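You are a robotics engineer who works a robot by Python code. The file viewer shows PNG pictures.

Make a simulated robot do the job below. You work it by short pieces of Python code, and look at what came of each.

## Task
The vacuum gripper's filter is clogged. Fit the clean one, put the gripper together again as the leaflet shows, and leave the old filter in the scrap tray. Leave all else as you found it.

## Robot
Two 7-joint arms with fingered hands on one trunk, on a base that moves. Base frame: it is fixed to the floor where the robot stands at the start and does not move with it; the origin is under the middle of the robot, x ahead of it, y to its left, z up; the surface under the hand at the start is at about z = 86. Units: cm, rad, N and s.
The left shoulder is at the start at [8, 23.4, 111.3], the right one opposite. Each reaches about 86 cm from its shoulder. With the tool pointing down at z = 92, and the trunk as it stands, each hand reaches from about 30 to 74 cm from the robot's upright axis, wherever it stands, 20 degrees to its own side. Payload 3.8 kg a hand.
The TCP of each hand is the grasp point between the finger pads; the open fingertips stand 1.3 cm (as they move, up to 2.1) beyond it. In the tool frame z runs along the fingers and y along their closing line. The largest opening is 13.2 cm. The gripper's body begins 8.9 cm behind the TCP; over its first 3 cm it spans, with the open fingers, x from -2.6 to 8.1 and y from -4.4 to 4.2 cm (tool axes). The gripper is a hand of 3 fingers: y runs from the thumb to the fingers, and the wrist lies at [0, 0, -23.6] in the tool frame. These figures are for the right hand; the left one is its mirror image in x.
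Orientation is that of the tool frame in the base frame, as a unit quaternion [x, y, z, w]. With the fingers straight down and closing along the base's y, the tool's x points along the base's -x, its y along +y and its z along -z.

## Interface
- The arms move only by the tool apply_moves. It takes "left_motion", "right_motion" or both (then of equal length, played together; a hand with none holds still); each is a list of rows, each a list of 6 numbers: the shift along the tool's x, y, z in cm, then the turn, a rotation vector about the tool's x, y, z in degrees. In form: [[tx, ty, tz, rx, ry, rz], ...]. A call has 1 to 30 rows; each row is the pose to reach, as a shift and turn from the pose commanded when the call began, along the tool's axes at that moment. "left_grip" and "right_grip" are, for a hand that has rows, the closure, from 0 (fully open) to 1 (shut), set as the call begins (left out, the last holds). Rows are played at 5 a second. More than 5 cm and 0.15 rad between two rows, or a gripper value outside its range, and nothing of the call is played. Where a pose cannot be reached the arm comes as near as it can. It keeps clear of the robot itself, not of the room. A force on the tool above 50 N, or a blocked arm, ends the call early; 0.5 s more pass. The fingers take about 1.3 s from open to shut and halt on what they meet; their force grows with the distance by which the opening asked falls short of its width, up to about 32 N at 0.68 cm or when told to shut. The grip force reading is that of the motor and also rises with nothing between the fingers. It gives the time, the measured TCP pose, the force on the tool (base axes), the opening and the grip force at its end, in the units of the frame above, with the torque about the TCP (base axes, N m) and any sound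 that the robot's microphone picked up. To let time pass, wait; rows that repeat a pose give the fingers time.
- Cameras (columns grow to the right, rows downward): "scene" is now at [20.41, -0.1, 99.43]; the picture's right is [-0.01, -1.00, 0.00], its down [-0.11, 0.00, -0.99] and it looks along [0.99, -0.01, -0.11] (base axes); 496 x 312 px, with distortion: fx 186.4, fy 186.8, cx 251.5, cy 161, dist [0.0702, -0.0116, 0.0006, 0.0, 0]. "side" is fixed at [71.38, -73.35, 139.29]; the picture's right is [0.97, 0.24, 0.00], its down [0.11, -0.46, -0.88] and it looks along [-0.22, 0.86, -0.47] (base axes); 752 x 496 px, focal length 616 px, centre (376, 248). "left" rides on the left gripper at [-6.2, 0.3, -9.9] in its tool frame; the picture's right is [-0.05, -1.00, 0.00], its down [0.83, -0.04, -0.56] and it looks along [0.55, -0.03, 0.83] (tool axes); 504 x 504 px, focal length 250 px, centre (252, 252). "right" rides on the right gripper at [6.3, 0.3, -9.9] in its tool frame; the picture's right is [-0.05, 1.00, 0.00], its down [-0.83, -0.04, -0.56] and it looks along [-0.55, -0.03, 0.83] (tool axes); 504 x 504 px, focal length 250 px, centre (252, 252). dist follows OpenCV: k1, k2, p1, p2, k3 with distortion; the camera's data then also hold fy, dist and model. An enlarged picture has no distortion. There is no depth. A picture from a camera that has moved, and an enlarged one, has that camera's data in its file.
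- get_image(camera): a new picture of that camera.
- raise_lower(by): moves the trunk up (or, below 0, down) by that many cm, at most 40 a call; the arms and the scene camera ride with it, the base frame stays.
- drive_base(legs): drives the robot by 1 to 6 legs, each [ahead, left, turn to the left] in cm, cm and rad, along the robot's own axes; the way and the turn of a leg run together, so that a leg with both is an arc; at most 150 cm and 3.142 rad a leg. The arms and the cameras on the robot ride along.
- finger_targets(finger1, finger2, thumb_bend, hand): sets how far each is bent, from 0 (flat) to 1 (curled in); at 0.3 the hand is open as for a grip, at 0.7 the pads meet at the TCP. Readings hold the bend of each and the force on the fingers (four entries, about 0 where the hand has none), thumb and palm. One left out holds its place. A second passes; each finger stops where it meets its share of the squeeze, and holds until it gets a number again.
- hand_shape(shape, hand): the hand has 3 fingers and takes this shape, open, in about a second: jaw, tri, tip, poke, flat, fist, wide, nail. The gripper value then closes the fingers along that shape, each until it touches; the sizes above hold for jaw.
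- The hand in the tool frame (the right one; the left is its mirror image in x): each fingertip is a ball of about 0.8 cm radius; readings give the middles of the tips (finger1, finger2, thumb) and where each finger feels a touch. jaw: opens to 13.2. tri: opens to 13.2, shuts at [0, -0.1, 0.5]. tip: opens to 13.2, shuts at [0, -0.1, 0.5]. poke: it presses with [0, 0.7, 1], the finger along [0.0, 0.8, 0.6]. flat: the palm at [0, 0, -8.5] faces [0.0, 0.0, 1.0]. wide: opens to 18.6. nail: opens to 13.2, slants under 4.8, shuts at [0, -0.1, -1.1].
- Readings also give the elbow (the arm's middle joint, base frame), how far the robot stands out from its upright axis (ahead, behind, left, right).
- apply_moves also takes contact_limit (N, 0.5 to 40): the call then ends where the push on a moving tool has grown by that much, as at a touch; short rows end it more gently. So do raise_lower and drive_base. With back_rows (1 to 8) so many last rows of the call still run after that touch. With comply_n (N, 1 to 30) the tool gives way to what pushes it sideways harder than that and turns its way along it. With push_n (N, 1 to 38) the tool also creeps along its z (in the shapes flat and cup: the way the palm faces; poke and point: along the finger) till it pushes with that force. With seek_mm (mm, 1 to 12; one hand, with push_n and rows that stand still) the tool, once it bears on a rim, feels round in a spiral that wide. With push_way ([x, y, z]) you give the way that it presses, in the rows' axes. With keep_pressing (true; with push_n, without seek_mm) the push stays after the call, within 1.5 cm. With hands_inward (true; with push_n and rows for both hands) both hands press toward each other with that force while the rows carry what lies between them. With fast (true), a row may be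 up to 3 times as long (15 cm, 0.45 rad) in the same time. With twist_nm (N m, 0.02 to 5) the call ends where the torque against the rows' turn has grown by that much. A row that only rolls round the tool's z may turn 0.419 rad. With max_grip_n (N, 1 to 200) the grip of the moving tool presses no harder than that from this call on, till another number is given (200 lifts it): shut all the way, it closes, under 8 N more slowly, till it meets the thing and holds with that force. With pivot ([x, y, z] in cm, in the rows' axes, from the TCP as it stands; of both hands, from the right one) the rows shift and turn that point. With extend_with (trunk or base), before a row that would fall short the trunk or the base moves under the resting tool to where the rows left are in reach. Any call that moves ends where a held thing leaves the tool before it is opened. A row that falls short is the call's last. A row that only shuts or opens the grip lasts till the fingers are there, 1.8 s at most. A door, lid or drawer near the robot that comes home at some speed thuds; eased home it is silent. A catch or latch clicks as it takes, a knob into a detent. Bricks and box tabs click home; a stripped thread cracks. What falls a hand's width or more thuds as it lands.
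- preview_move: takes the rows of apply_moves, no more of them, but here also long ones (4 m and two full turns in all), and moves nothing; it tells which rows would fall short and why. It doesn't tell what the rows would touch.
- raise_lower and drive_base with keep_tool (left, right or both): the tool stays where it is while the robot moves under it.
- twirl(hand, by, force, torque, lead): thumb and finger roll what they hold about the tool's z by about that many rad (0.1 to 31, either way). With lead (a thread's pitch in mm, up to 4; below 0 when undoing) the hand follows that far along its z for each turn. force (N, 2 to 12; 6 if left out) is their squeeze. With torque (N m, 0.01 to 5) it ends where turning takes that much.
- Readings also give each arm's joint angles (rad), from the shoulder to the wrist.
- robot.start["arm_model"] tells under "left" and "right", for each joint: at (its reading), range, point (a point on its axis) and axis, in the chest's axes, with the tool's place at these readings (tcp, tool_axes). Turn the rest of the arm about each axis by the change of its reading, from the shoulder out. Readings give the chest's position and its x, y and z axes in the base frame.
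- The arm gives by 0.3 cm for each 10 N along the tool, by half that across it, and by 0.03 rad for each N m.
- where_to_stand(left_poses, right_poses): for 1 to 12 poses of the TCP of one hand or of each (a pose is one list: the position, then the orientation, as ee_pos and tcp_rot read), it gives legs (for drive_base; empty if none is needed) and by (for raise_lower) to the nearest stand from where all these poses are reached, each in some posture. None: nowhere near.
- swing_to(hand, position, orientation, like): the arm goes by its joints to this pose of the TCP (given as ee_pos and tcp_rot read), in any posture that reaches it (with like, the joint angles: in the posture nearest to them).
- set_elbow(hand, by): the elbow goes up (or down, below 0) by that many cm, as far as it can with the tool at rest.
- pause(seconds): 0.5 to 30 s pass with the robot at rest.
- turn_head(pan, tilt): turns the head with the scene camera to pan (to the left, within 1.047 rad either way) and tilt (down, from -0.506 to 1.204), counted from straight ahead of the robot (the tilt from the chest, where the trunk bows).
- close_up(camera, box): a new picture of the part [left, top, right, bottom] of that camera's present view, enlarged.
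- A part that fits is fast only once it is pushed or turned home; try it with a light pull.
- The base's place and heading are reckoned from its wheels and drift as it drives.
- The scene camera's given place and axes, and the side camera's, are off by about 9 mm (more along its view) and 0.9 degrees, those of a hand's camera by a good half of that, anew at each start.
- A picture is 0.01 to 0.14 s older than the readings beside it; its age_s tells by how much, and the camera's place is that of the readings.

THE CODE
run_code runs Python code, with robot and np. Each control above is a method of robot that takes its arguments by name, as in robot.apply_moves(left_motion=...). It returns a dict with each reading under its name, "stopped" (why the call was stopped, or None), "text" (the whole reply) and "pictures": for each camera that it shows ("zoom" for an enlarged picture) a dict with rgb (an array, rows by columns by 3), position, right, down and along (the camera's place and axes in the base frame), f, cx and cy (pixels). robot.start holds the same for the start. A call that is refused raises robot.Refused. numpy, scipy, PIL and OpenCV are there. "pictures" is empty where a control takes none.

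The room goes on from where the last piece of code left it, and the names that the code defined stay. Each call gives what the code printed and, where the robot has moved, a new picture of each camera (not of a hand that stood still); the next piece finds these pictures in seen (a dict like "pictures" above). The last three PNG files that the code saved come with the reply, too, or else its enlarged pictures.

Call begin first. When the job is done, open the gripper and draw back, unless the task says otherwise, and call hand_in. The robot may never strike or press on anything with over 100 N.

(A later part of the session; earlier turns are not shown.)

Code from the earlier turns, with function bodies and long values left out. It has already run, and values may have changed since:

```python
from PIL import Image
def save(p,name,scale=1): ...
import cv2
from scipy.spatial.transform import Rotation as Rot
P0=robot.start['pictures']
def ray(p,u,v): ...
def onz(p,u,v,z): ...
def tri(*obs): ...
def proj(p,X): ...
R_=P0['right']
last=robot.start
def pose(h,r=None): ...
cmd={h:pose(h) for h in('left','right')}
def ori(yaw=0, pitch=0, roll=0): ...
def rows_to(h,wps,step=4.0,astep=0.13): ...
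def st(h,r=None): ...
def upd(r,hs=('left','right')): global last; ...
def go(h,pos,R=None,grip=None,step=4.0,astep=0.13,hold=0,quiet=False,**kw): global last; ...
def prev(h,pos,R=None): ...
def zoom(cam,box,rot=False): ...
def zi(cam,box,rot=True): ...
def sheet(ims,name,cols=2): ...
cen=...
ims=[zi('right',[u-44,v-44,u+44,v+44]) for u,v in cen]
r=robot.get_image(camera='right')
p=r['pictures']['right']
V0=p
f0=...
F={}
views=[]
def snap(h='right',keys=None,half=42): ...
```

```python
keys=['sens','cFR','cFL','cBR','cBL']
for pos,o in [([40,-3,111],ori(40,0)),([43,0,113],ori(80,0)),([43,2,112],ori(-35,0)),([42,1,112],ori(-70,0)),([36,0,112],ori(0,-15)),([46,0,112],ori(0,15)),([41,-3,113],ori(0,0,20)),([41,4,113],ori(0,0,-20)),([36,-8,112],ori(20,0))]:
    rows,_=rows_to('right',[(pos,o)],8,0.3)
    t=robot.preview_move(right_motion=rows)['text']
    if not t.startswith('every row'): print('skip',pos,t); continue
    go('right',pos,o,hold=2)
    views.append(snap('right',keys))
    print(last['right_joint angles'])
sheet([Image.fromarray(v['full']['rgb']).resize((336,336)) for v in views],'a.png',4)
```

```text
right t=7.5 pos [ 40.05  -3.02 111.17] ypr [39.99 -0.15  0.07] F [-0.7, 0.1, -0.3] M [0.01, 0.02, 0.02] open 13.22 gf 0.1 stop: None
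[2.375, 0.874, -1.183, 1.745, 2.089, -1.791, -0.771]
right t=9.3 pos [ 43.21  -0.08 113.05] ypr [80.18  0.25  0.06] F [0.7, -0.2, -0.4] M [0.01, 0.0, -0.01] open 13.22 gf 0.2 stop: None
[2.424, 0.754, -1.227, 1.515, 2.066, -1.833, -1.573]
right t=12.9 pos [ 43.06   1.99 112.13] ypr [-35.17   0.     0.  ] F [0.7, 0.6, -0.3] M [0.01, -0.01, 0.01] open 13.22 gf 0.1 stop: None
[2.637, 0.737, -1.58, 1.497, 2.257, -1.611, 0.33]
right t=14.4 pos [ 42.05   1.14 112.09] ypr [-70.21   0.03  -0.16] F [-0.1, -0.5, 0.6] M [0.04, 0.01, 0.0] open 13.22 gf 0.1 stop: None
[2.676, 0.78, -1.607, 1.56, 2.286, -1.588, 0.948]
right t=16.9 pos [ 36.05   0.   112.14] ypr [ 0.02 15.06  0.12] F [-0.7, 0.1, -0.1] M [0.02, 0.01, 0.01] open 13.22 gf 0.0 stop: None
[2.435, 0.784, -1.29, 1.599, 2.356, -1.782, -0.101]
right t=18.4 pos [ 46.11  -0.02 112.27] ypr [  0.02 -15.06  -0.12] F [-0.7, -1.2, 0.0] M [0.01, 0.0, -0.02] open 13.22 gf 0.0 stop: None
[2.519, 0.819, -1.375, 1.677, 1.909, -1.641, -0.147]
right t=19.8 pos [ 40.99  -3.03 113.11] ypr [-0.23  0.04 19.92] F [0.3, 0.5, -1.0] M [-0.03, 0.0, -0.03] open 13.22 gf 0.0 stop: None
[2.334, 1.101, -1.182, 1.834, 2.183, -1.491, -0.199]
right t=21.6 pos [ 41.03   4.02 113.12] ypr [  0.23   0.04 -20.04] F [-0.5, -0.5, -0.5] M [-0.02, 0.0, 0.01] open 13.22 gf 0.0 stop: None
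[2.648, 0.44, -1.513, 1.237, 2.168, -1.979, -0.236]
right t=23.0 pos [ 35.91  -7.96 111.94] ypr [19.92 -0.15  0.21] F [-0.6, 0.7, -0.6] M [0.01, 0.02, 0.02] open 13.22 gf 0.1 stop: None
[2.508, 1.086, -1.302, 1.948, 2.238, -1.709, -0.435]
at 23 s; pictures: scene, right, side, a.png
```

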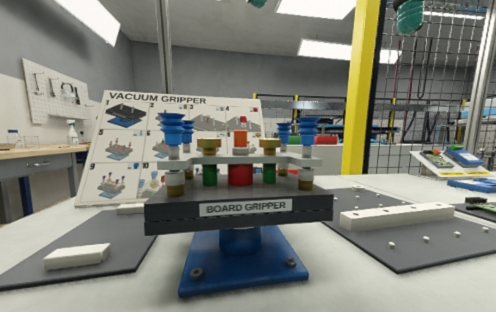

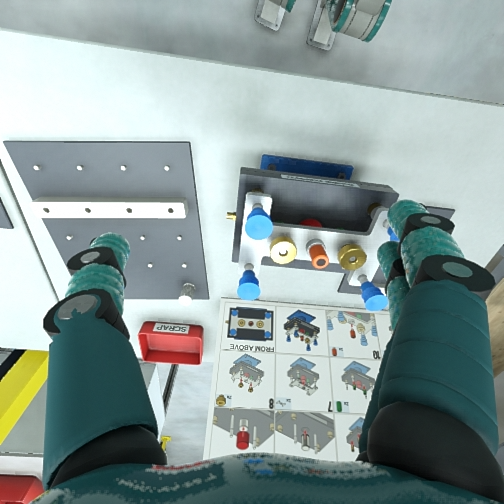

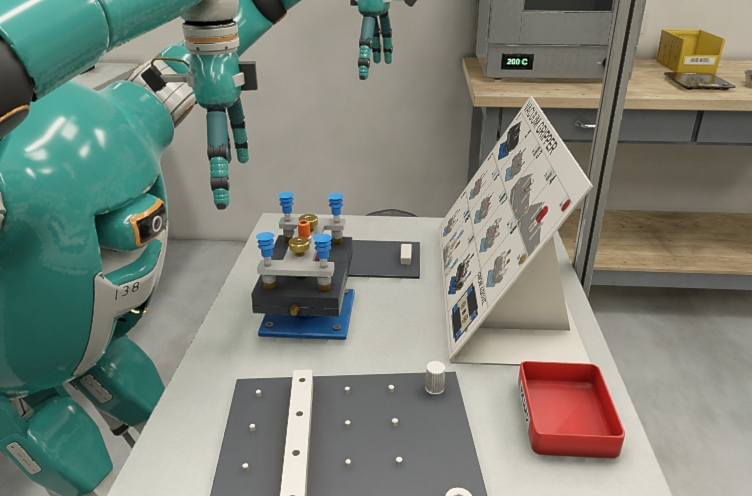

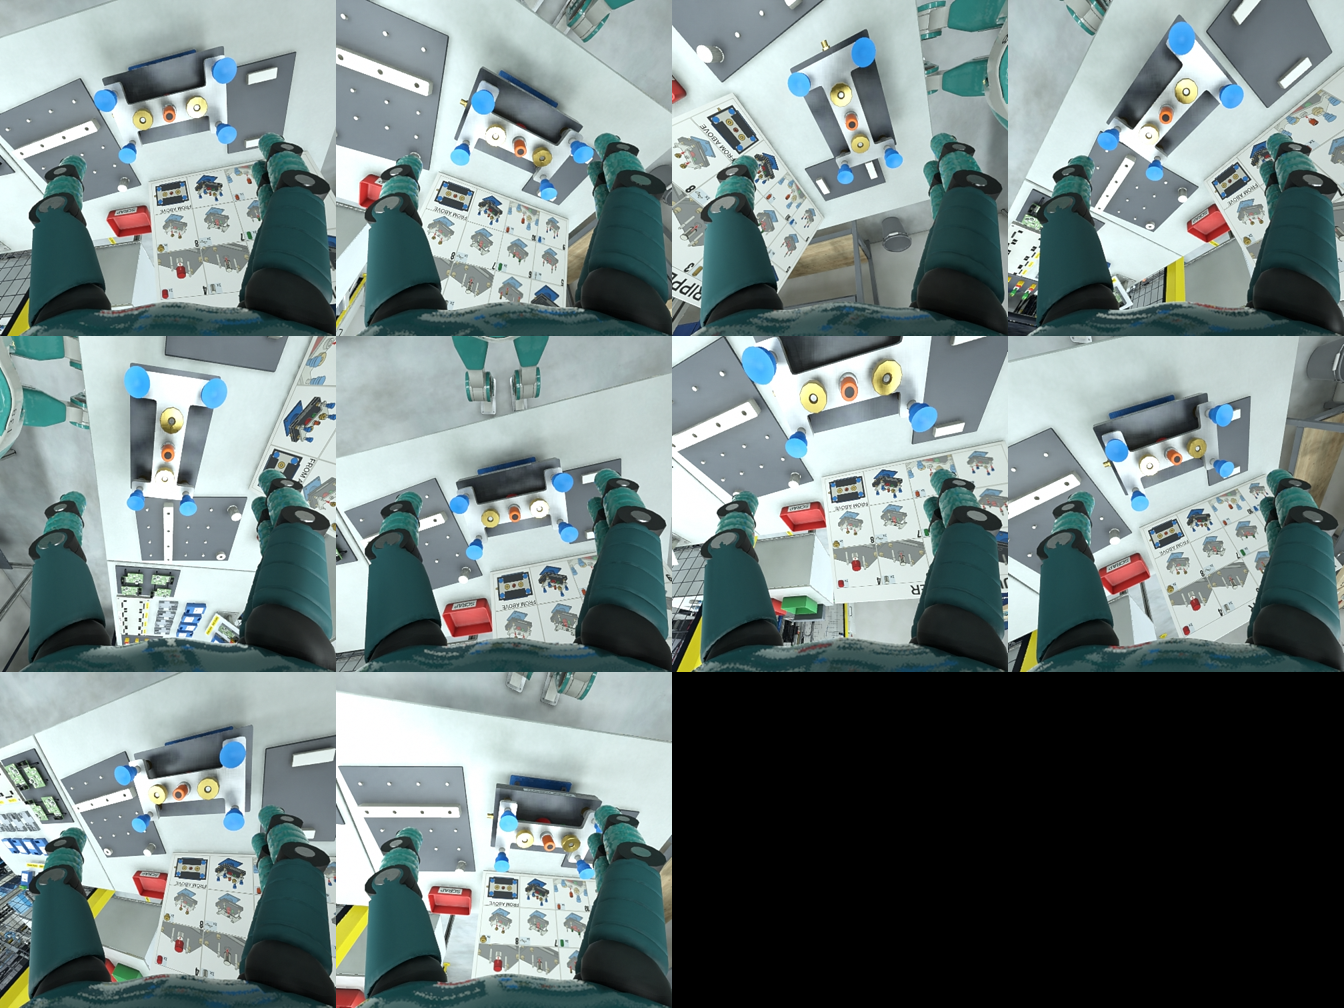

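```python
from scipy.optimize import least_squares
from scipy import ndimage as ndi
def region_edge(rgb,seed,thr=6):
    g=cv2.GaussianBlur(rgb.astype(np.float32),(0,0),1.2)
    gx=cv2.Sobel(g,cv2.CV_32F,1,0)/8;gy=cv2.Sobel(g,cv2.CV_32F,0,1)/8
    m=np.sqrt((gx**2+gy**2).sum(2))
    pts=[]
    for a in np.linspace(0,2*np.pi,90,endpoint=False):
        rr=np.arange(6,200,0.5); xs=seed[0]+rr*np.cos(a); ys=seed[1]+rr*np.sin(a)
        s=ndi.map_coordinates(m,[ys,xs],order=1,cval=0)
        i=np.argmax(s>thr)
        if s[i]<=thr: continue
        while i+1<len(s) and s[i+1]>s[i]: i+=1
        pts.append((xs[i],ys[i]))
    return np.array(pts,np.float32)
def ell_ransac(pts,tol=1.3,n=300):
    best=None;rng=np.random.default_rng(0)
    def res(e):
        (cx,cy),(a,b),t=e;t=np.radians(t);d=pts-[cx,cy]
        x=d@[np.cos(t),np.sin(t)];y=d@[-np.sin(t),np.cos(t)]
        rho=np.hypot(x/(a/2+1e-6),y/(b/2+1e-6));return np.abs((rho-1)*np.hypot(x,y)/(rho+1e-9))
    for _ in range(n):
        e=cv2.fitEllipse(pts[rng.choice(len(pts),6,replace=False)])
        inl=res(e)<tol
        if best is None or inl.sum()>best.sum(): best=inl
    e=cv2.fitEllipse(pts[best]); best=res(e)<tol*1.3; e=cv2.fitEllipse(pts[best])
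    return e,pts[best]
obs=[];ims=[]
for i,v in enumerate(views):
    for k in keys:
        if k not in v['z']: continue
        z=v['z'][k]; seed=proj(z,F[k])
        if k=='sens':
            g=z['rgb'].astype(int); m=(g.max(2)<110)&(abs(g[...,0]-g[...,2])<30)
            lab,n=ndi.label(m); cs=ndi.center_of_mass(m,lab,range(1,n+1)); sz=ndi.sum(m,lab,range(1,n+1))
            j=min([j for j in range(n) if sz[j]>500],key=lambda j:np.hypot(cs[j][1]-252,cs[j][0]-252)); seed=(cs[j][1],cs[j][0])
        pts=region_edge(z['rgb'],seed,4)
        if len(pts)<30: continue
        e,inl=ell_ransac(pts)
        im=z['rgb'].copy(); cv2.ellipse(im,e,(255,0,0),2); cv2.putText(im,f'{i}{k} {len(inl)}',(10,50),0,1.6,(255,0,255),3)
        ims.append(Image.fromarray(im).resize((168,168)))
        obs.append((i,k,z,e,inl))
sheet(ims,'a.png',8)
```

```text
at 23 s; pictures: a.png
```

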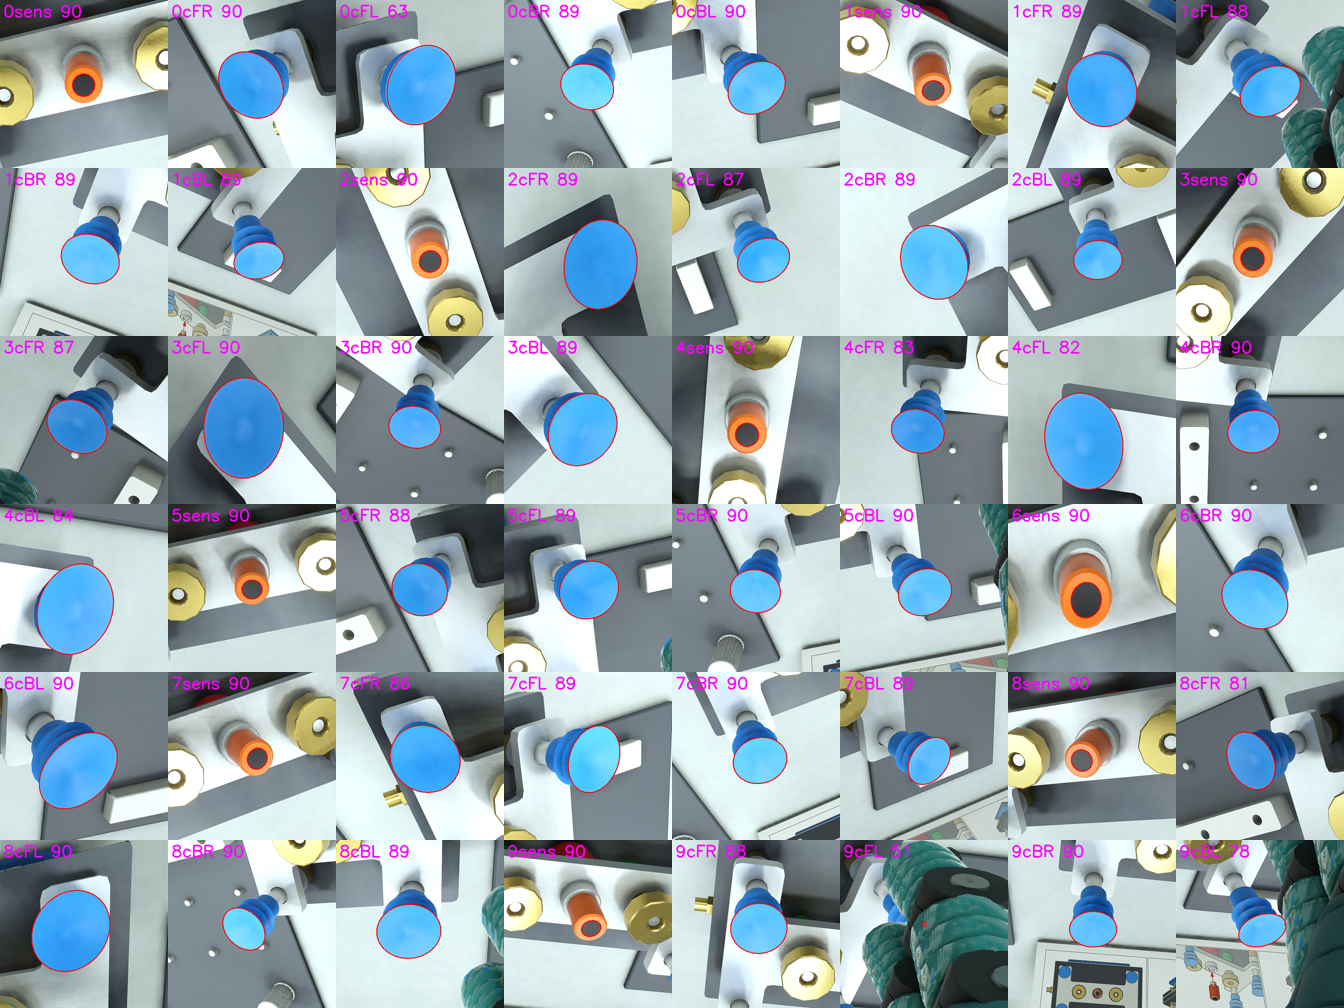

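```python
obs=[o for o in obs if not(o[0]==9 and o[1]=='cFL')]
def camR(p):
    M=np.array([p['right'],p['down'],p['along']],float).T
    return Rot.from_matrix(M)
def corr(p,c):
    R=camR(p); q=dict(p); q['position']=np.array(p['position'])+R.apply(c[:3]); M=(R*Rot.from_rotvec(c[3:6])).as_matrix()
    q['right'],q['down'],q['along']=M[:,0],M[:,1],M[:,2]; return q
def onz_many(p,uv,z):
    uv=np.array(uv,float)
    d=np.outer((uv[:,0]-p['cx'])/p['f'],p['right'])+np.outer((uv[:,1]-p['cy'])/p['f'],p['down'])+p['along']
    return p['position']+d*((z-p['position'][2])/d[:,2])[:,None]
nv=len(views)
def resid(x,sp=0.04,sr=0.002,half=0.0):
    c=x[:6];X=x[6:26].reshape(5,4);N=x[26:26+6*nv].reshape(nv,6);out=[]
    for i,k,z,e,inl in obs:
        q=corr(corr(z,c),N[i]);P=X[keys.index(k)]
        w=onz_many(q,inl[::6]+half,P[2]); out.append((np.hypot(w[:,0]-P[0],w[:,1]-P[1])-P[3])/0.03)
    out.append((N[:,:3]/sp).ravel());out.append((N[:,3:]/sr).ravel());out.append(c[:3]/0.6);out.append(c[3:]/0.012)
    return np.concatenate(out)
x0=np.r_[np.zeros(6),np.concatenate([np.r_[F[k],0.4 if k=='sens' else 1.2] for k in keys]),np.zeros(6*nv)]
s=least_squares(resid,x0,loss='soft_l1')
x=s.x;cov=np.linalg.inv(s.jac.T@s.jac);sd=np.sqrt(np.diag(cov))
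np.set_printoptions(precision=3)
print('c',x[:3],np.degrees(x[3:6]),'sd',sd[:3],np.degrees(sd[3:6]))
print(x[6:26].reshape(5,4));print(sd[6:26].reshape(5,4))
N=x[26:].reshape(nv,6);print(np.c_[N[:,:3],np.degrees(N[:,3:])])
print('rms',np.sqrt(np.mean(s.fun[:-6*nv-6]**2))*0.03)
for v in views:
    p,R=v['pose']; print(R.inv().apply(v['full']['position']-p),(R.inv()*camR(v['full'])).as_rotvec(degrees=True))
```

```text
c [-0.044 -0.016 -0.759] [ 0.182 -0.095  0.145] sd [0.051 0.066 0.112] [0.095 0.14  0.196]
[[ 41.839   1.175 101.831   0.489]
 [ 39.303  -6.318 103.02    1.235]
 [ 36.939   7.386 103.041   1.234]
 [ 46.744  -5.037 103.017   1.237]
 [ 44.376   8.667 103.032   1.235]]
[[0.037 0.037 0.12  0.003]
 [0.045 0.046 0.118 0.007]
 [0.057 0.055 0.119 0.007]
 [0.045 0.043 0.12  0.007]
 [0.05  0.06  0.122 0.007]]
[[-0.033  0.063  0.007 -0.129 -0.07   0.03 ]
 [-0.064 -0.031  0.078  0.085 -0.131 -0.014]
 [ 0.004 -0.004 -0.063  0.005  0.083  0.004]
 [-0.012  0.012  0.062 -0.048 -0.022  0.016]
 [-0.015  0.007 -0.081  0.001 -0.029 -0.07 ]
 [-0.033 -0.042  0.007  0.065 -0.029  0.025]
 [ 0.075  0.001 -0.024  0.012  0.097 -0.007]
 [ 0.017  0.004  0.015 -0.065 -0.015  0.042]
 [ 0.038 -0.011 -0.032  0.072  0.087 -0.011]
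 [ 0.036  0.011  0.019 -0.012  0.026 -0.018]]
rms 0.006140876886345712
[ 6.279  0.334 -9.799] [-26.099 -27.185  90.055]
[ 6.235  0.499 -9.975] [-26.103 -27.295  89.955]
[ 6.072  0.368 -9.833] [-25.925 -27.395  90.162]
[ 6.326  0.35  -9.88 ] [-25.747 -27.337  90.071]
[ 6.139  0.203 -9.848] [-26.104 -27.21   90.092]
[ 6.162  0.471 -9.929] [-25.9   -27.394  89.958]
[ 6.312  0.202 -9.756] [-25.832 -27.192  90.129]
[ 6.305  0.334 -9.915] [-25.927 -27.124  90.038]
[ 6.112  0.211 -9.94 ] [-25.722 -27.307  90.057]
[ 6.204  0.337 -9.885] [-25.778 -27.266  89.982]
at 23 s; pictures: none, as the robot has not moved
```

```python
np.set_printoptions(precision=2)
CC={'right':x[:6].copy()}
for k,P in zip(keys,x[6:26].reshape(5,4)): F[k]=P[:3].copy()
MOUNT={'right':(np.mean([v['pose'][1].inv().apply(v['full']['position']-v['pose'][0]) for v in views],0),Rot.concatenate([v['pose'][1].inv()*camR(v['full']) for v in views]).mean())}
def cam(p,h='right',avg=True):
    # corrected camera; averaged with the TCP reading
    q=dict(p)
    if avg and h in MOUNT:
        t,R=pose(h); pp=t+R.apply(MOUNT[h][0]); RR=R*MOUNT[h][1]
        if np.linalg.norm(pp-p['position'])<0.5:
            q['position']=(pp+p['position'])/2; M=Rot.concatenate([RR,camR(p)]).mean().as_matrix(); q['right'],q['down'],q['along']=M[:,0],M[:,1],M[:,2]
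    return corr(q,CC[h])
z1=zoom('scene',[140,105,260,205]);z2=zoom('scene',[215,105,335,205])
save(z1,'a.png',2);save(z2,'b.png',2)
print({k:v for k,v in z1.items() if k!='rgb'})
print({k:v for k,v in z2.items() if k!='rgb'})
```

```text
{'position': array([20.39, -0.04, 99.22]), 'right': array([-0.01, -1.  ,  0.  ]), 'down': array([-0.11,  0.  , -0.99]), 'along': array([ 0.99, -0.01, -0.11]), 'f': 584.9, 'cx': 405.5, 'cy': 174.2, 'age_s': 0.033}
{'position': array([20.39, -0.04, 99.22]), 'right': array([-0.01, -1.  ,  0.  ]), 'down': array([-0.11,  0.  , -0.99]), 'along': array([ 0.99, -0.01, -0.11]), 'f': 585.9, 'cx': 175.6, 'cy': 174.3, 'age_s': 0.033}
at 23 s; pictures: a.png, b.png
```

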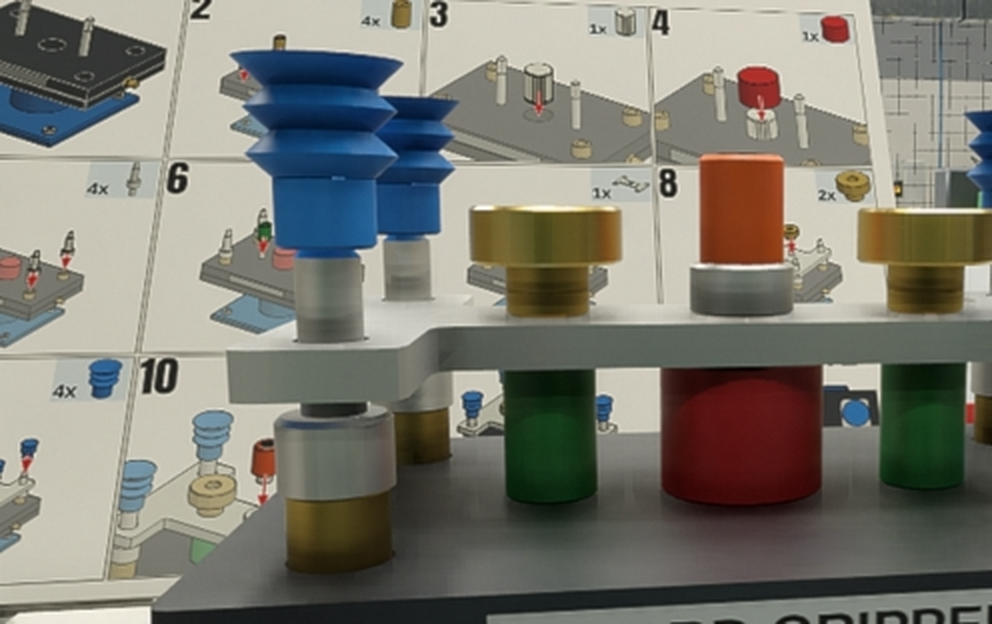

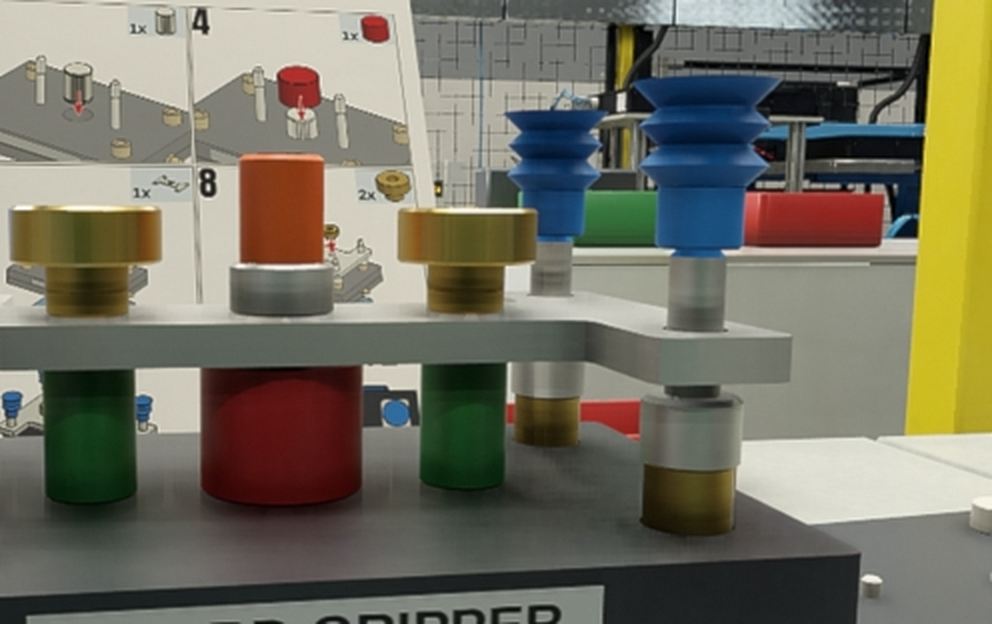

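```python
so=[(z1,317,58,'cFL'),(z1,404,99,'cBL'),(z1,741.5,155,'sens'),(z2,708,78,'cFR'),(z2,556,112,'cBR'),(z2,281.5,155,'sens')]
def rs(c):
    return np.concatenate([proj(corr(z,c),F[k])-np.array([u,v])/2 for z,u,v,k in so]+[c[:3]/0.9,c[3:]/0.016])
s2=least_squares(rs,np.zeros(6));cs=s2.x;print(cs[:3],np.degrees(cs[3:]),s2.fun)
CC['scene']=cs
def hz(z,u,v,xy,front=0):
    o,d=ray(corr(z,cs),u/2,v/2); D=np.linalg.norm(np.array(xy[:2])-o[:2])-front
    return o[2]+d[2]*D/np.linalg.norm(d[:2])
def wid(z,u1,u2,v,xy):
    o,d1=ray(corr(z,cs),u1/2,v/2);o,d2=ray(corr(z,cs),u2/2,v/2)
    a=abs(np.arctan2(d1[1],d1[0])-np.arctan2(d2[1],d2[0]));return 2*np.sin(a/2)*np.linalg.norm(np.array(xy[:2])-o[:2])
c=F['cFR']
print('cup neck top,bot',hz(z2,700,187,c,.7),hz(z2,700,248,c,.7),'stem top',hz(z2,697,257,c,.5),'plate top/bot',hz(z2,697,331,c,.45),hz(z2,700,383,c,1.2),'collar top',hz(z2,692,400,c,.8),'base',hz(z2,688,534,c,.8))
print('neck d',wid(z2,657,744,215,c),'stem d',wid(z2,668,725,290,c),'bellows',wid(z2,637,771,165,c),'collar',wid(z2,641,742,430,c))
c=F['sens']
print('sens bottom',hz(z2,281,264,c,.8),'boss bottom',hz(z2,281,316,c,.9),'d',wid(z2,240,324,210,c),'boss',wid(z2,230,333,290,c),'red',wid(z2,201,361,430,c),'red bottom',hz(z2,281,505,c,1.5),'plate edge',hz(z2,281,324,c,1.9),hz(z2,281,366,c,1.9))
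A=np.radians(9.79); ex=np.array([np.cos(A),np.sin(A),0]);ey=np.array([-np.sin(A),np.cos(A),0])
for k in('nR','nL'):
    o=[]
for k,(u,v) in {'nR':(214.3,180),'nL':(295.3,162)}.items():
    zz=zoom
c=F['sens']-3.85*ey
print('nut top',hz(z2,467,208,c,1.3),'head bot',hz(z2,467,264,c,1.3),'d',wid(z2,398,537,235,c),'neck',wid(z2,428,503,290,c),'green',wid(z2,421,506,430,c))
def rect(p,c,z,half=3,n=500,yaw=0):
    # top-down view: up = +x (yawed), left = +y
    s=np.linspace(half,-half,n); a=np.radians(yaw)
    X,Y=np.meshgrid(s,s,indexing='ij')
    W=np.stack([c[0]+X*np.cos(a)-Y*np.sin(a),c[1]+X*np.sin(a)+Y*np.cos(a),np.full_like(X,z)],-1)-p['position']
    zz=W@p['along'];u=p['cx']+p['f']*(W@p['right'])/zz;v=p['cy']+p['f']*(W@p['down'])/zz
    return cv2.remap(p['rgb'],u.astype(np.float32),v.astype(np.float32),cv2.INTER_CUBIC)
def grid(im,half,step=1,col=(255,0,0)):
    im=im.copy();n=im.shape[0]
    for g in np.arange(-np.floor(half/step)*step,half+1e-6,step):
        q=int(round((half-g)/(2*half)*(n-1)))
        ov=im.copy();cv2.line(ov,(q,0),(q,n),col,1);cv2.line(ov,(0,q),(n,q),col,1)
        im=cv2.addWeighted(ov,0.9 if abs(g)<1e-6 else 0.3,im,0.1 if abs(g)<1e-6 else 0.7,0)
    return im
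ims=[]
for i in (0,2,3,4):
    q=corr(corr(views[i]['full'],CC['right']),N[i]); ims.append(Image.fromarray(grid(rect(q,F['sens'],100.85,6,600,9.79),6)))
sheet(ims,'a.png')
```

```text
[ 0.14 -1.4  -1.92] [-0.62 -0.47 -0.24] [ 0.13 -0.19 -1.01  1.05  0.33 -0.74 -0.5   0.44  0.74  0.35  0.37 -0.81  0.16 -1.55 -2.13 -0.67 -0.51 -0.26]
cup neck top,bot 101.15684314672407 100.12843383127151 stem top 99.96682465277021 plate top/bot 98.68310385472441 97.88224514955618 collar top 97.52304590320183 base 95.15572022983511
neck d 1.4616558658253633 stem d 0.965784275158684 bellows 2.236806008266233 collar 1.73520957814292
sens bottom 99.71079675597262 boss bottom 98.72347233879415 d 1.647846230922565 boss 2.036461075914088 red 3.2050533769585408 red bottom 95.18082206513962 plate edge 98.6705776380979 97.89623729817009
nut top 100.78532672860368 head bot 99.71576656860155 d 2.8003904763914558 neck 1.5216781857486577 green 1.7495709348093669
at 23 s; pictures: a.png
```

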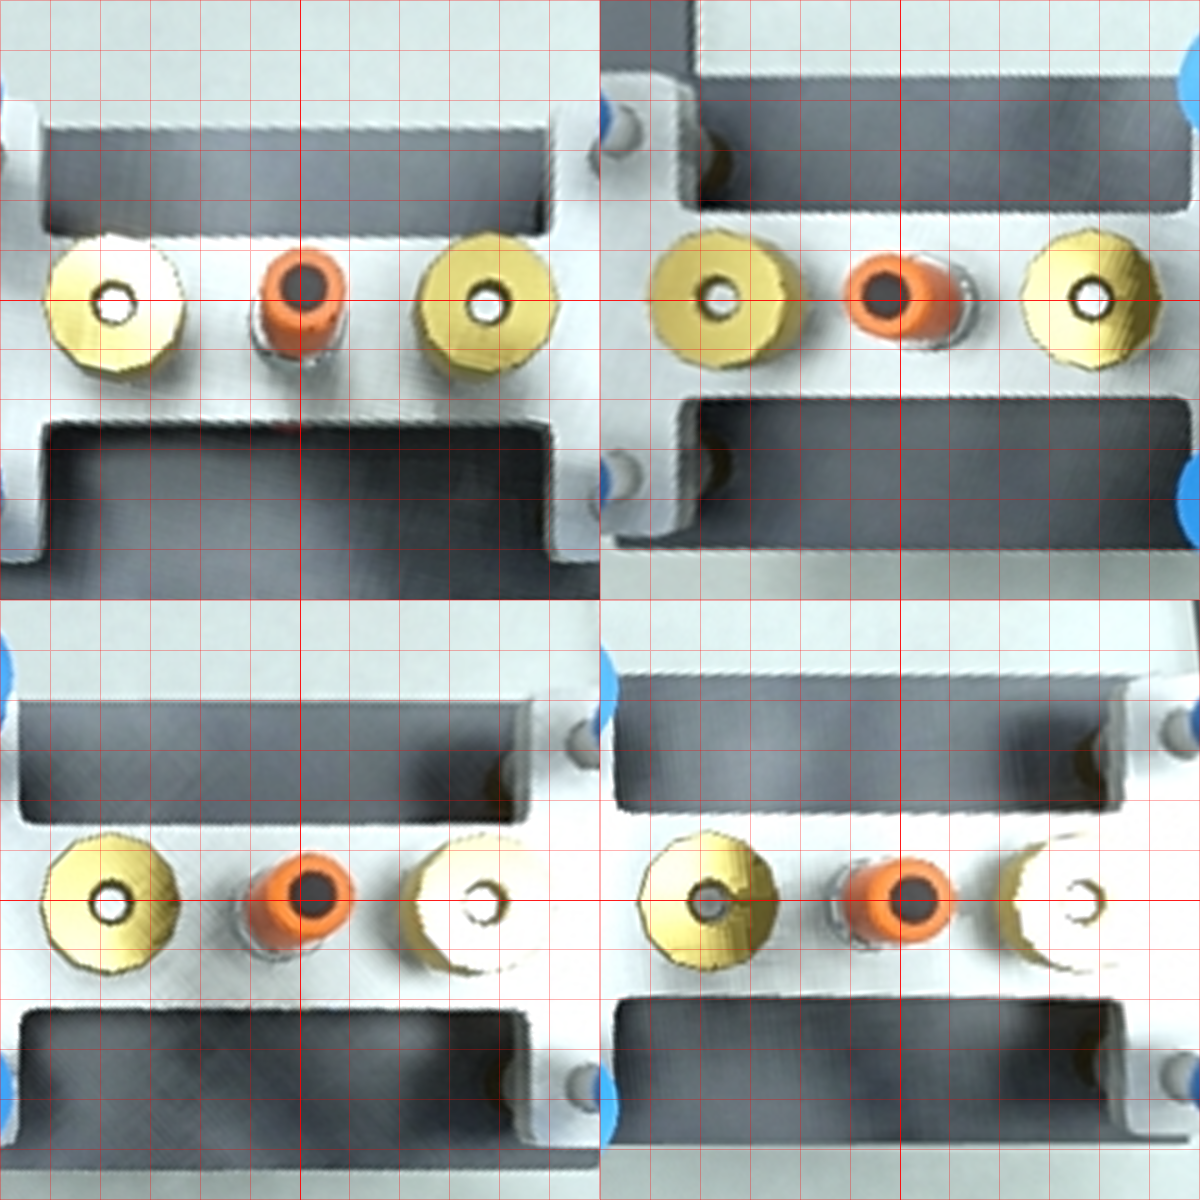

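```python
go('right',[42,-20,110],ori(10,0))
mv=[]
def shot(h='right'):
    return cam(robot.get_image(camera=h)['pictures'][h],h)
go('right',[46,-22,102],ori(10,-12),hold=2); mv.append(shot())
go('right',[54,-20,103],ori(-30,0),hold=2); mv.append(shot())
go('right',[50,-24,102],ori(50,0),hold=2); mv.append(shot())
sheet([Image.fromarray(m['rgb']).resize((756,756)) for m in mv[:2]],'a.png')
sheet([Image.fromarray(grid(rect(m,[54,-22],86.3,22,700),22,2)) for m in (mv[0],mv[2])],'b.png')
```

```text
right t=24.3 pos [ 42.   -20.07 109.86] ypr [9.98 0.21 0.25] F [-0.3, -0.1, -1.4] M [0.0, 0.0, 0.03] open 13.22 gf 0.1 stop: None
right t=25.4 pos [ 45.94 -22.14 102.03] ypr [ 9.9  12.11 -0.22] F [0.3, -0.4, 0.0] M [0.0, -0.02, 0.02] open 13.22 gf 0.1 stop: None
right t=27.1 pos [ 54.01 -19.98 103.16] ypr [-30.27   0.03   0.11] F [0.3, 0.5, 0.8] M [-0.03, -0.01, 0.01] open 13.22 gf 0.1 stop: None
right t=29.8 pos [ 50.1  -23.95 102.26] ypr [50.05  0.    0.  ] F [0.1, -0.2, 0.0] M [-0.04, -0.04, -0.01] open 13.22 gf 0.0 stop: None
at 30 s; pictures: scene, right, side, a.png, b.png
```

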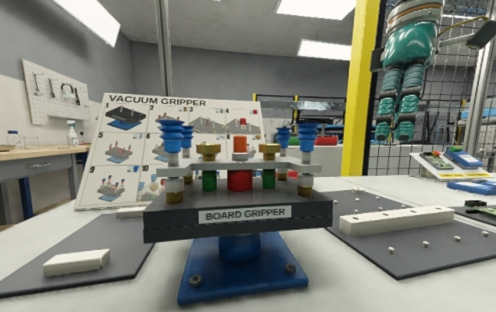

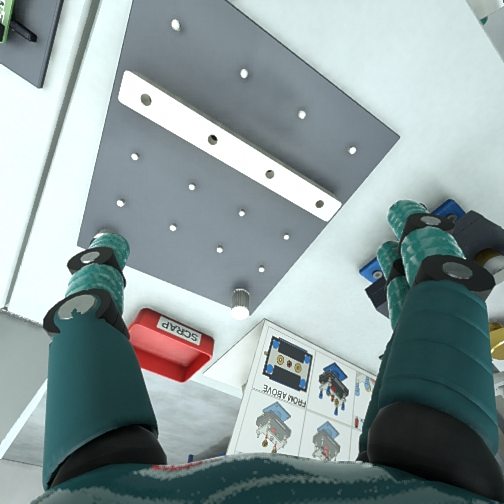

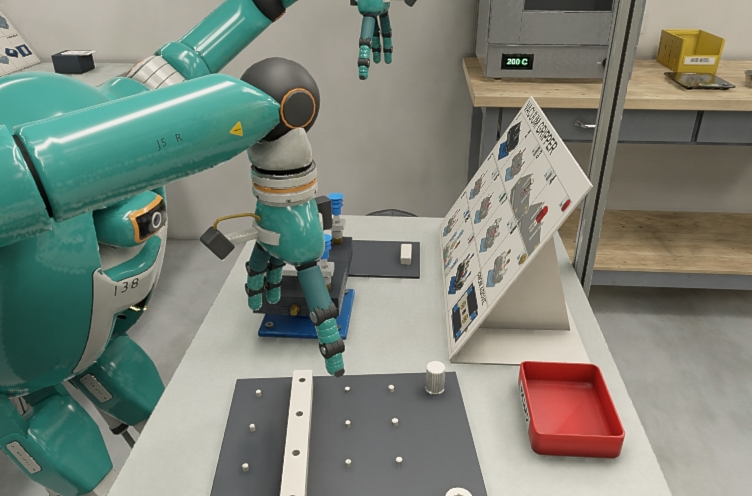

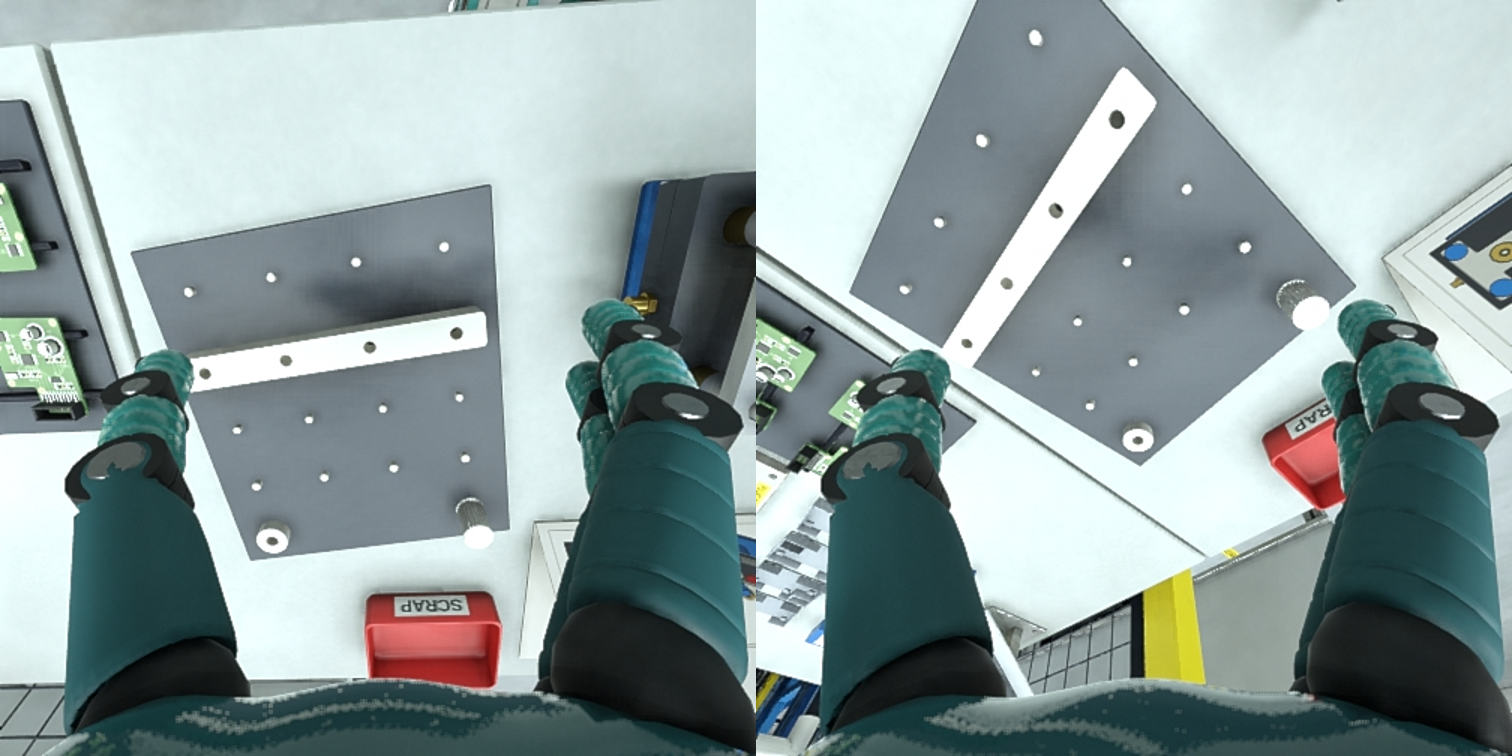

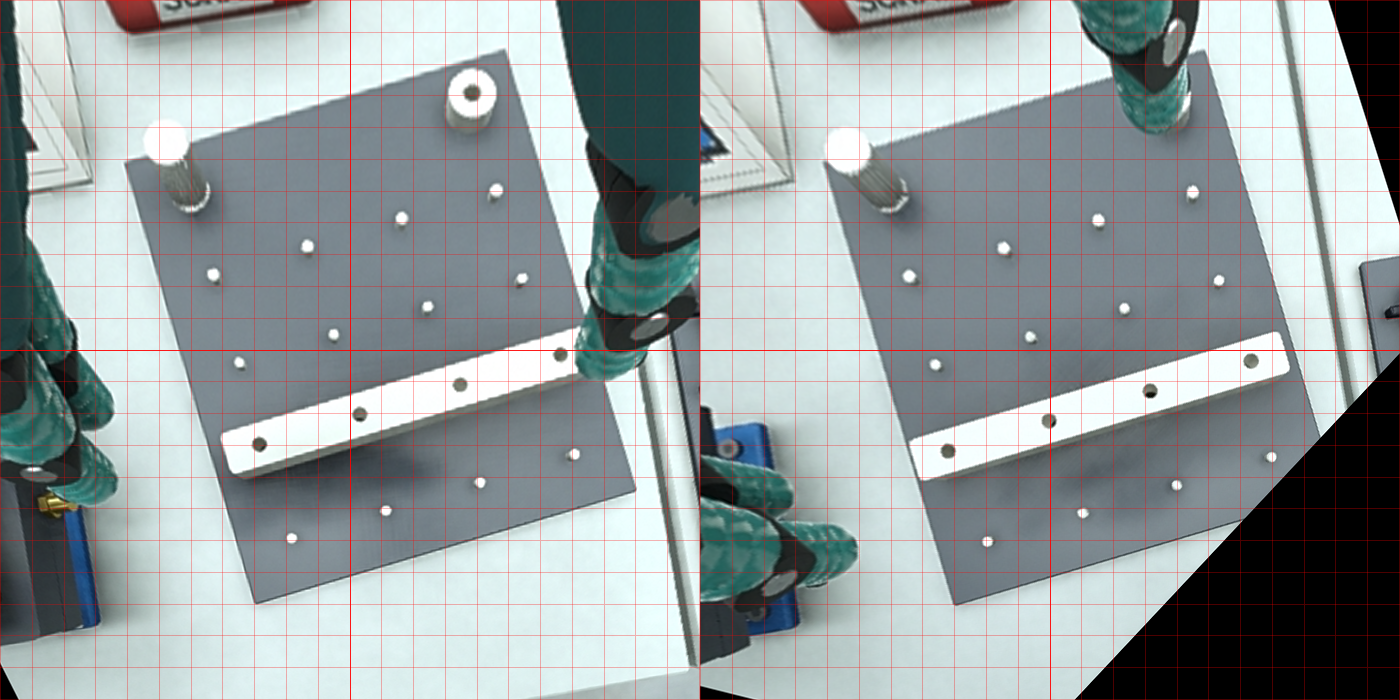

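```python
def r2w(u,v,c=[54,-22],half=22,n=700): return np.array([c[0]+half-v*2*half/(n-1),c[1]+half-u*2*half/(n-1),86.3])
pg={'a':[(291,538),(385,510),(480,482),(574,454)],'c':[(239,362),(333,334),(427,306),(522,278)],'d':[(213,274),(307,246),(401,218),(496,190)]}
pg2={'a':[(287,541),(383,512),(476,485),(571,457)],'c':[(235,364),(330,336),(424,308),(518,280)],'d':[(209,276),(303,247),(398,220),(492,191)]}
def blob(p,uv,r=5,dark=False):
    g=p['rgb'].astype(float).mean(2); u,v=uv
    for _ in range(3):
        x0,y0=int(round(u)),int(round(v)); w=g[y0-r:y0+r+1,x0-r:x0+r+1]
        if dark: w=255-w
        w=np.clip(w-(w.max()*0.75+np.median(w)*0.25),0,None); cy,cx=ndi.center_of_mass(w); u,v=x0-r+cx,y0-r+cy
    return u,v
for row in pg:
    for j in range(4):
        a=blob(mv[0],proj(mv[0],r2w(*pg[row][j])));b=blob(mv[2],proj(mv[2],r2w(*pg2[row][j])))
        X,_=tri((mv[0],*a),(mv[2],*b)); o=[(mv[0],*a),(mv[2],*b)]
        c=proj(mv[1],X)
        if 8<c[1]<495: o.append((mv[1],*blob(mv[1],c)))
        X,e=tri(*o); F[row+str(j)]=X; print(row,j,X,e)
print('ring',tri((mv[0],272/1.5,541/1.5),(mv[1],(1138-756)/1.5,440/1.5)))
print('filter',tri((mv[0],478/1.5,537/1.5),(mv[1],(1311-756)/1.5,313/1.5),(mv[2],239.5,311)))
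print('mat corner',tri((mv[0],490/1.5,184/1.5),(mv[2],400,137)),tri((mv[0],509/1.5,529/1.5),(mv[1],(1356-756)/1.5,287/1.5)))
sheet([zi('right',[200,270,284,354]),zi('right',[170,170,254,254]),zi('right',[120,295,230,405]),zi('right',[200,200,284,284])],'a.png')
```

```text
a 0 [ 42.13 -18.48  87.27] [0.01, 0.06, 0.07]
a 1 [ 43.83 -24.22  87.31] [0.04, 0.04, 0.07]
a 2 [ 45.54 -29.95  87.31] [0.03, 0.03, 0.05]
a 3 [ 47.25 -35.76  87.22] [0.03, 0.05, 0.05]
c 0 [ 52.84 -15.32  87.26] [0.04, 0.02, 0.05]
c 1 [ 54.56 -21.04  87.28] [0.01, 0.03, 0.03]
c 2 [ 56.27 -26.77  87.27] [0.04, 0.01, 0.05]
c 3 [ 57.93 -32.49  87.33] [0.04, 0.04, 0.07]
d 0 [ 58.2  -13.73  87.29] [0.03, 0.03, 0.06]
d 1 [ 59.91 -19.47  87.26] [0.03, 0.03, 0.06]
d 2 [ 61.59 -25.19  87.31] [0.04, 0.03, 0.06]
d 3 [ 63.27 -30.93  87.31] [0.03, 0.01, 0.04]
ring (array([ 68.66, -29.28,  87.84]), [0.03, 0.03])
filter (array([ 63.71, -12.05,  89.89]), [0.07, 0.11, 0.17])
mat corner (array([ 38.05, -16.14,  86.71]), [0.01, 0.01]) (array([65.94, -7.79, 86.23]), [0.09, 0.09])
at 30 s; pictures: a.png
```

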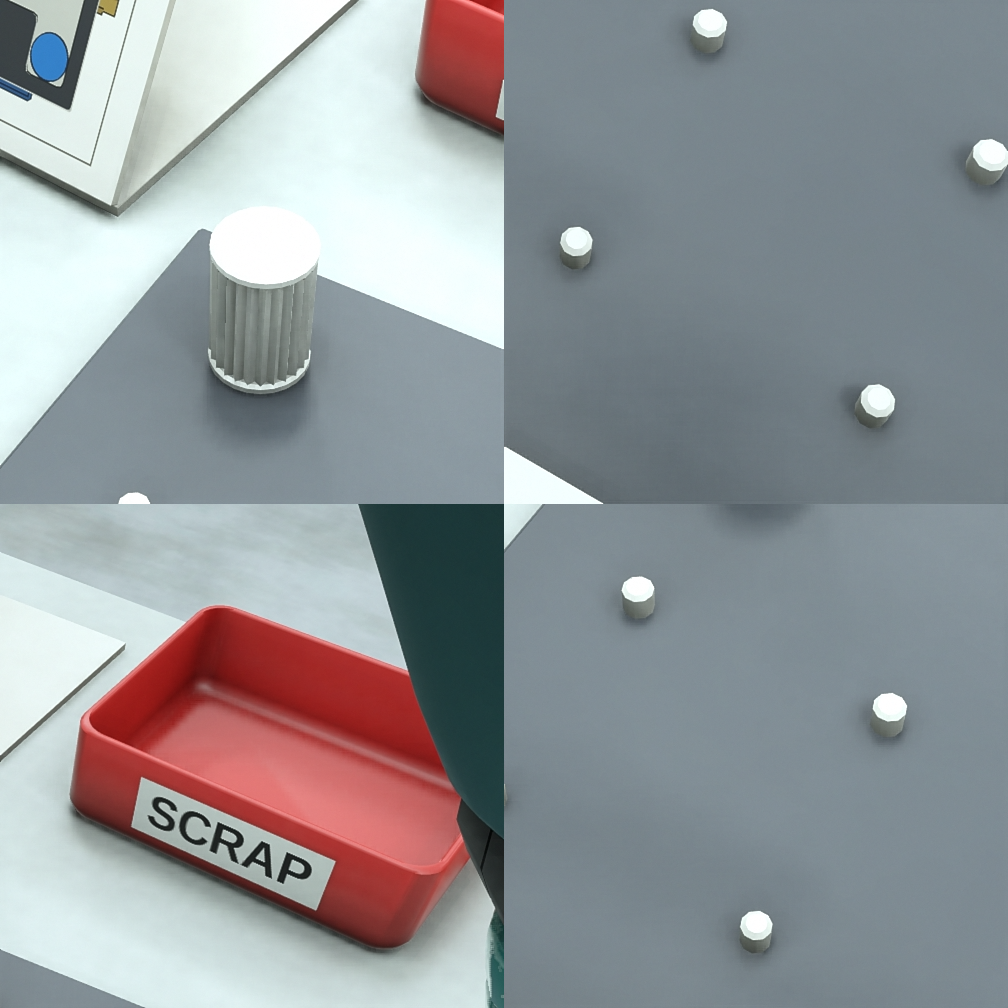

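```python
go('right',[45,-20,104],ori(0,0))
ims=[]
for shp in ('jaw','tri','tip'):
    upd(robot.hand_shape(shape=shp,hand='right'),())
    for g in (0.6,0.8,0.9):
        r=go('right',cmd['right'][0],None,grip=g,hold=2,quiet=True)
        print(shp,g,r['right_opening'],r['right_fingertips'],r['right_bend'])
        if g==0.8:
            ims.append(zi('right',[150,150,350,350],False))
            u,v=proj(P0['side'],cmd['right'][0]+[0,0,4]); ims.append(zi('side',[u-90,v-70,u+90,v+70],False).crop((124,0,628,496)))
sheet(ims[0::2]+ims[1::2],'a.png',3)
```

```text
right t=31.7 pos [ 45.12 -20.01 104.04] ypr [-0.11 -0.23  0.11] F [1.0, 0.3, 0.6] M [-0.01, -0.02, 0.0] open 13.22 gf 0.1 stop: None
jaw 0.6 5.18 [[1.16, 3.41, 0.66], [-1.19, 3.39, 0.59], [-0.02, -3.54, 0.39]] [0.54, 0.54, 0.54]
jaw 0.8 2.47 [[1.2, 2.04, 0.51], [-1.26, 1.97, 0.55], [0.02, -2.16, 0.43]] [0.62, 0.62, 0.62]
jaw 0.9 1.29 [[1.17, 1.44, 0.55], [-1.21, 1.38, 0.54], [0.04, -1.49, 0.44]] [0.66, 0.66, 0.66]
tri 0.6 5.3 [[1.17, 3.42, 0.46], [-1.19, 3.46, 0.54], [-0.01, -3.52, 0.42]] [0.54, 0.54, 0.54]
tri 0.8 2.49 [[1.23, 2.15, 0.48], [-1.18, 2.12, 0.55], [0.06, -2.26, 0.36]] [0.62, 0.62, 0.63]
tri 0.9 1.32 [[1.16, 1.39, 0.52], [-1.22, 1.38, 0.42], [-0.03, -1.65, 0.4]] [0.66, 0.66, 0.66]
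tip 0.6 5.29 [[1.22, 3.4, 0.46], [-1.17, 3.39, 0.55], [-0.03, -3.54, 0.31]] [0.54, 0.54, 0.54]
tip 0.8 2.6 [[1.21, 2.11, 0.51], [-1.16, 2.13, 0.56], [-0.03, -2.19, 0.43]] [0.62, 0.62, 0.62]
tip 0.9 1.27 [[1.17, 1.44, 0.53], [-1.26, 1.35, 0.43], [-0.05, -1.46, 0.45]] [0.66, 0.66, 0.66]
at 50 s; pictures: scene, right, side, a.png
```

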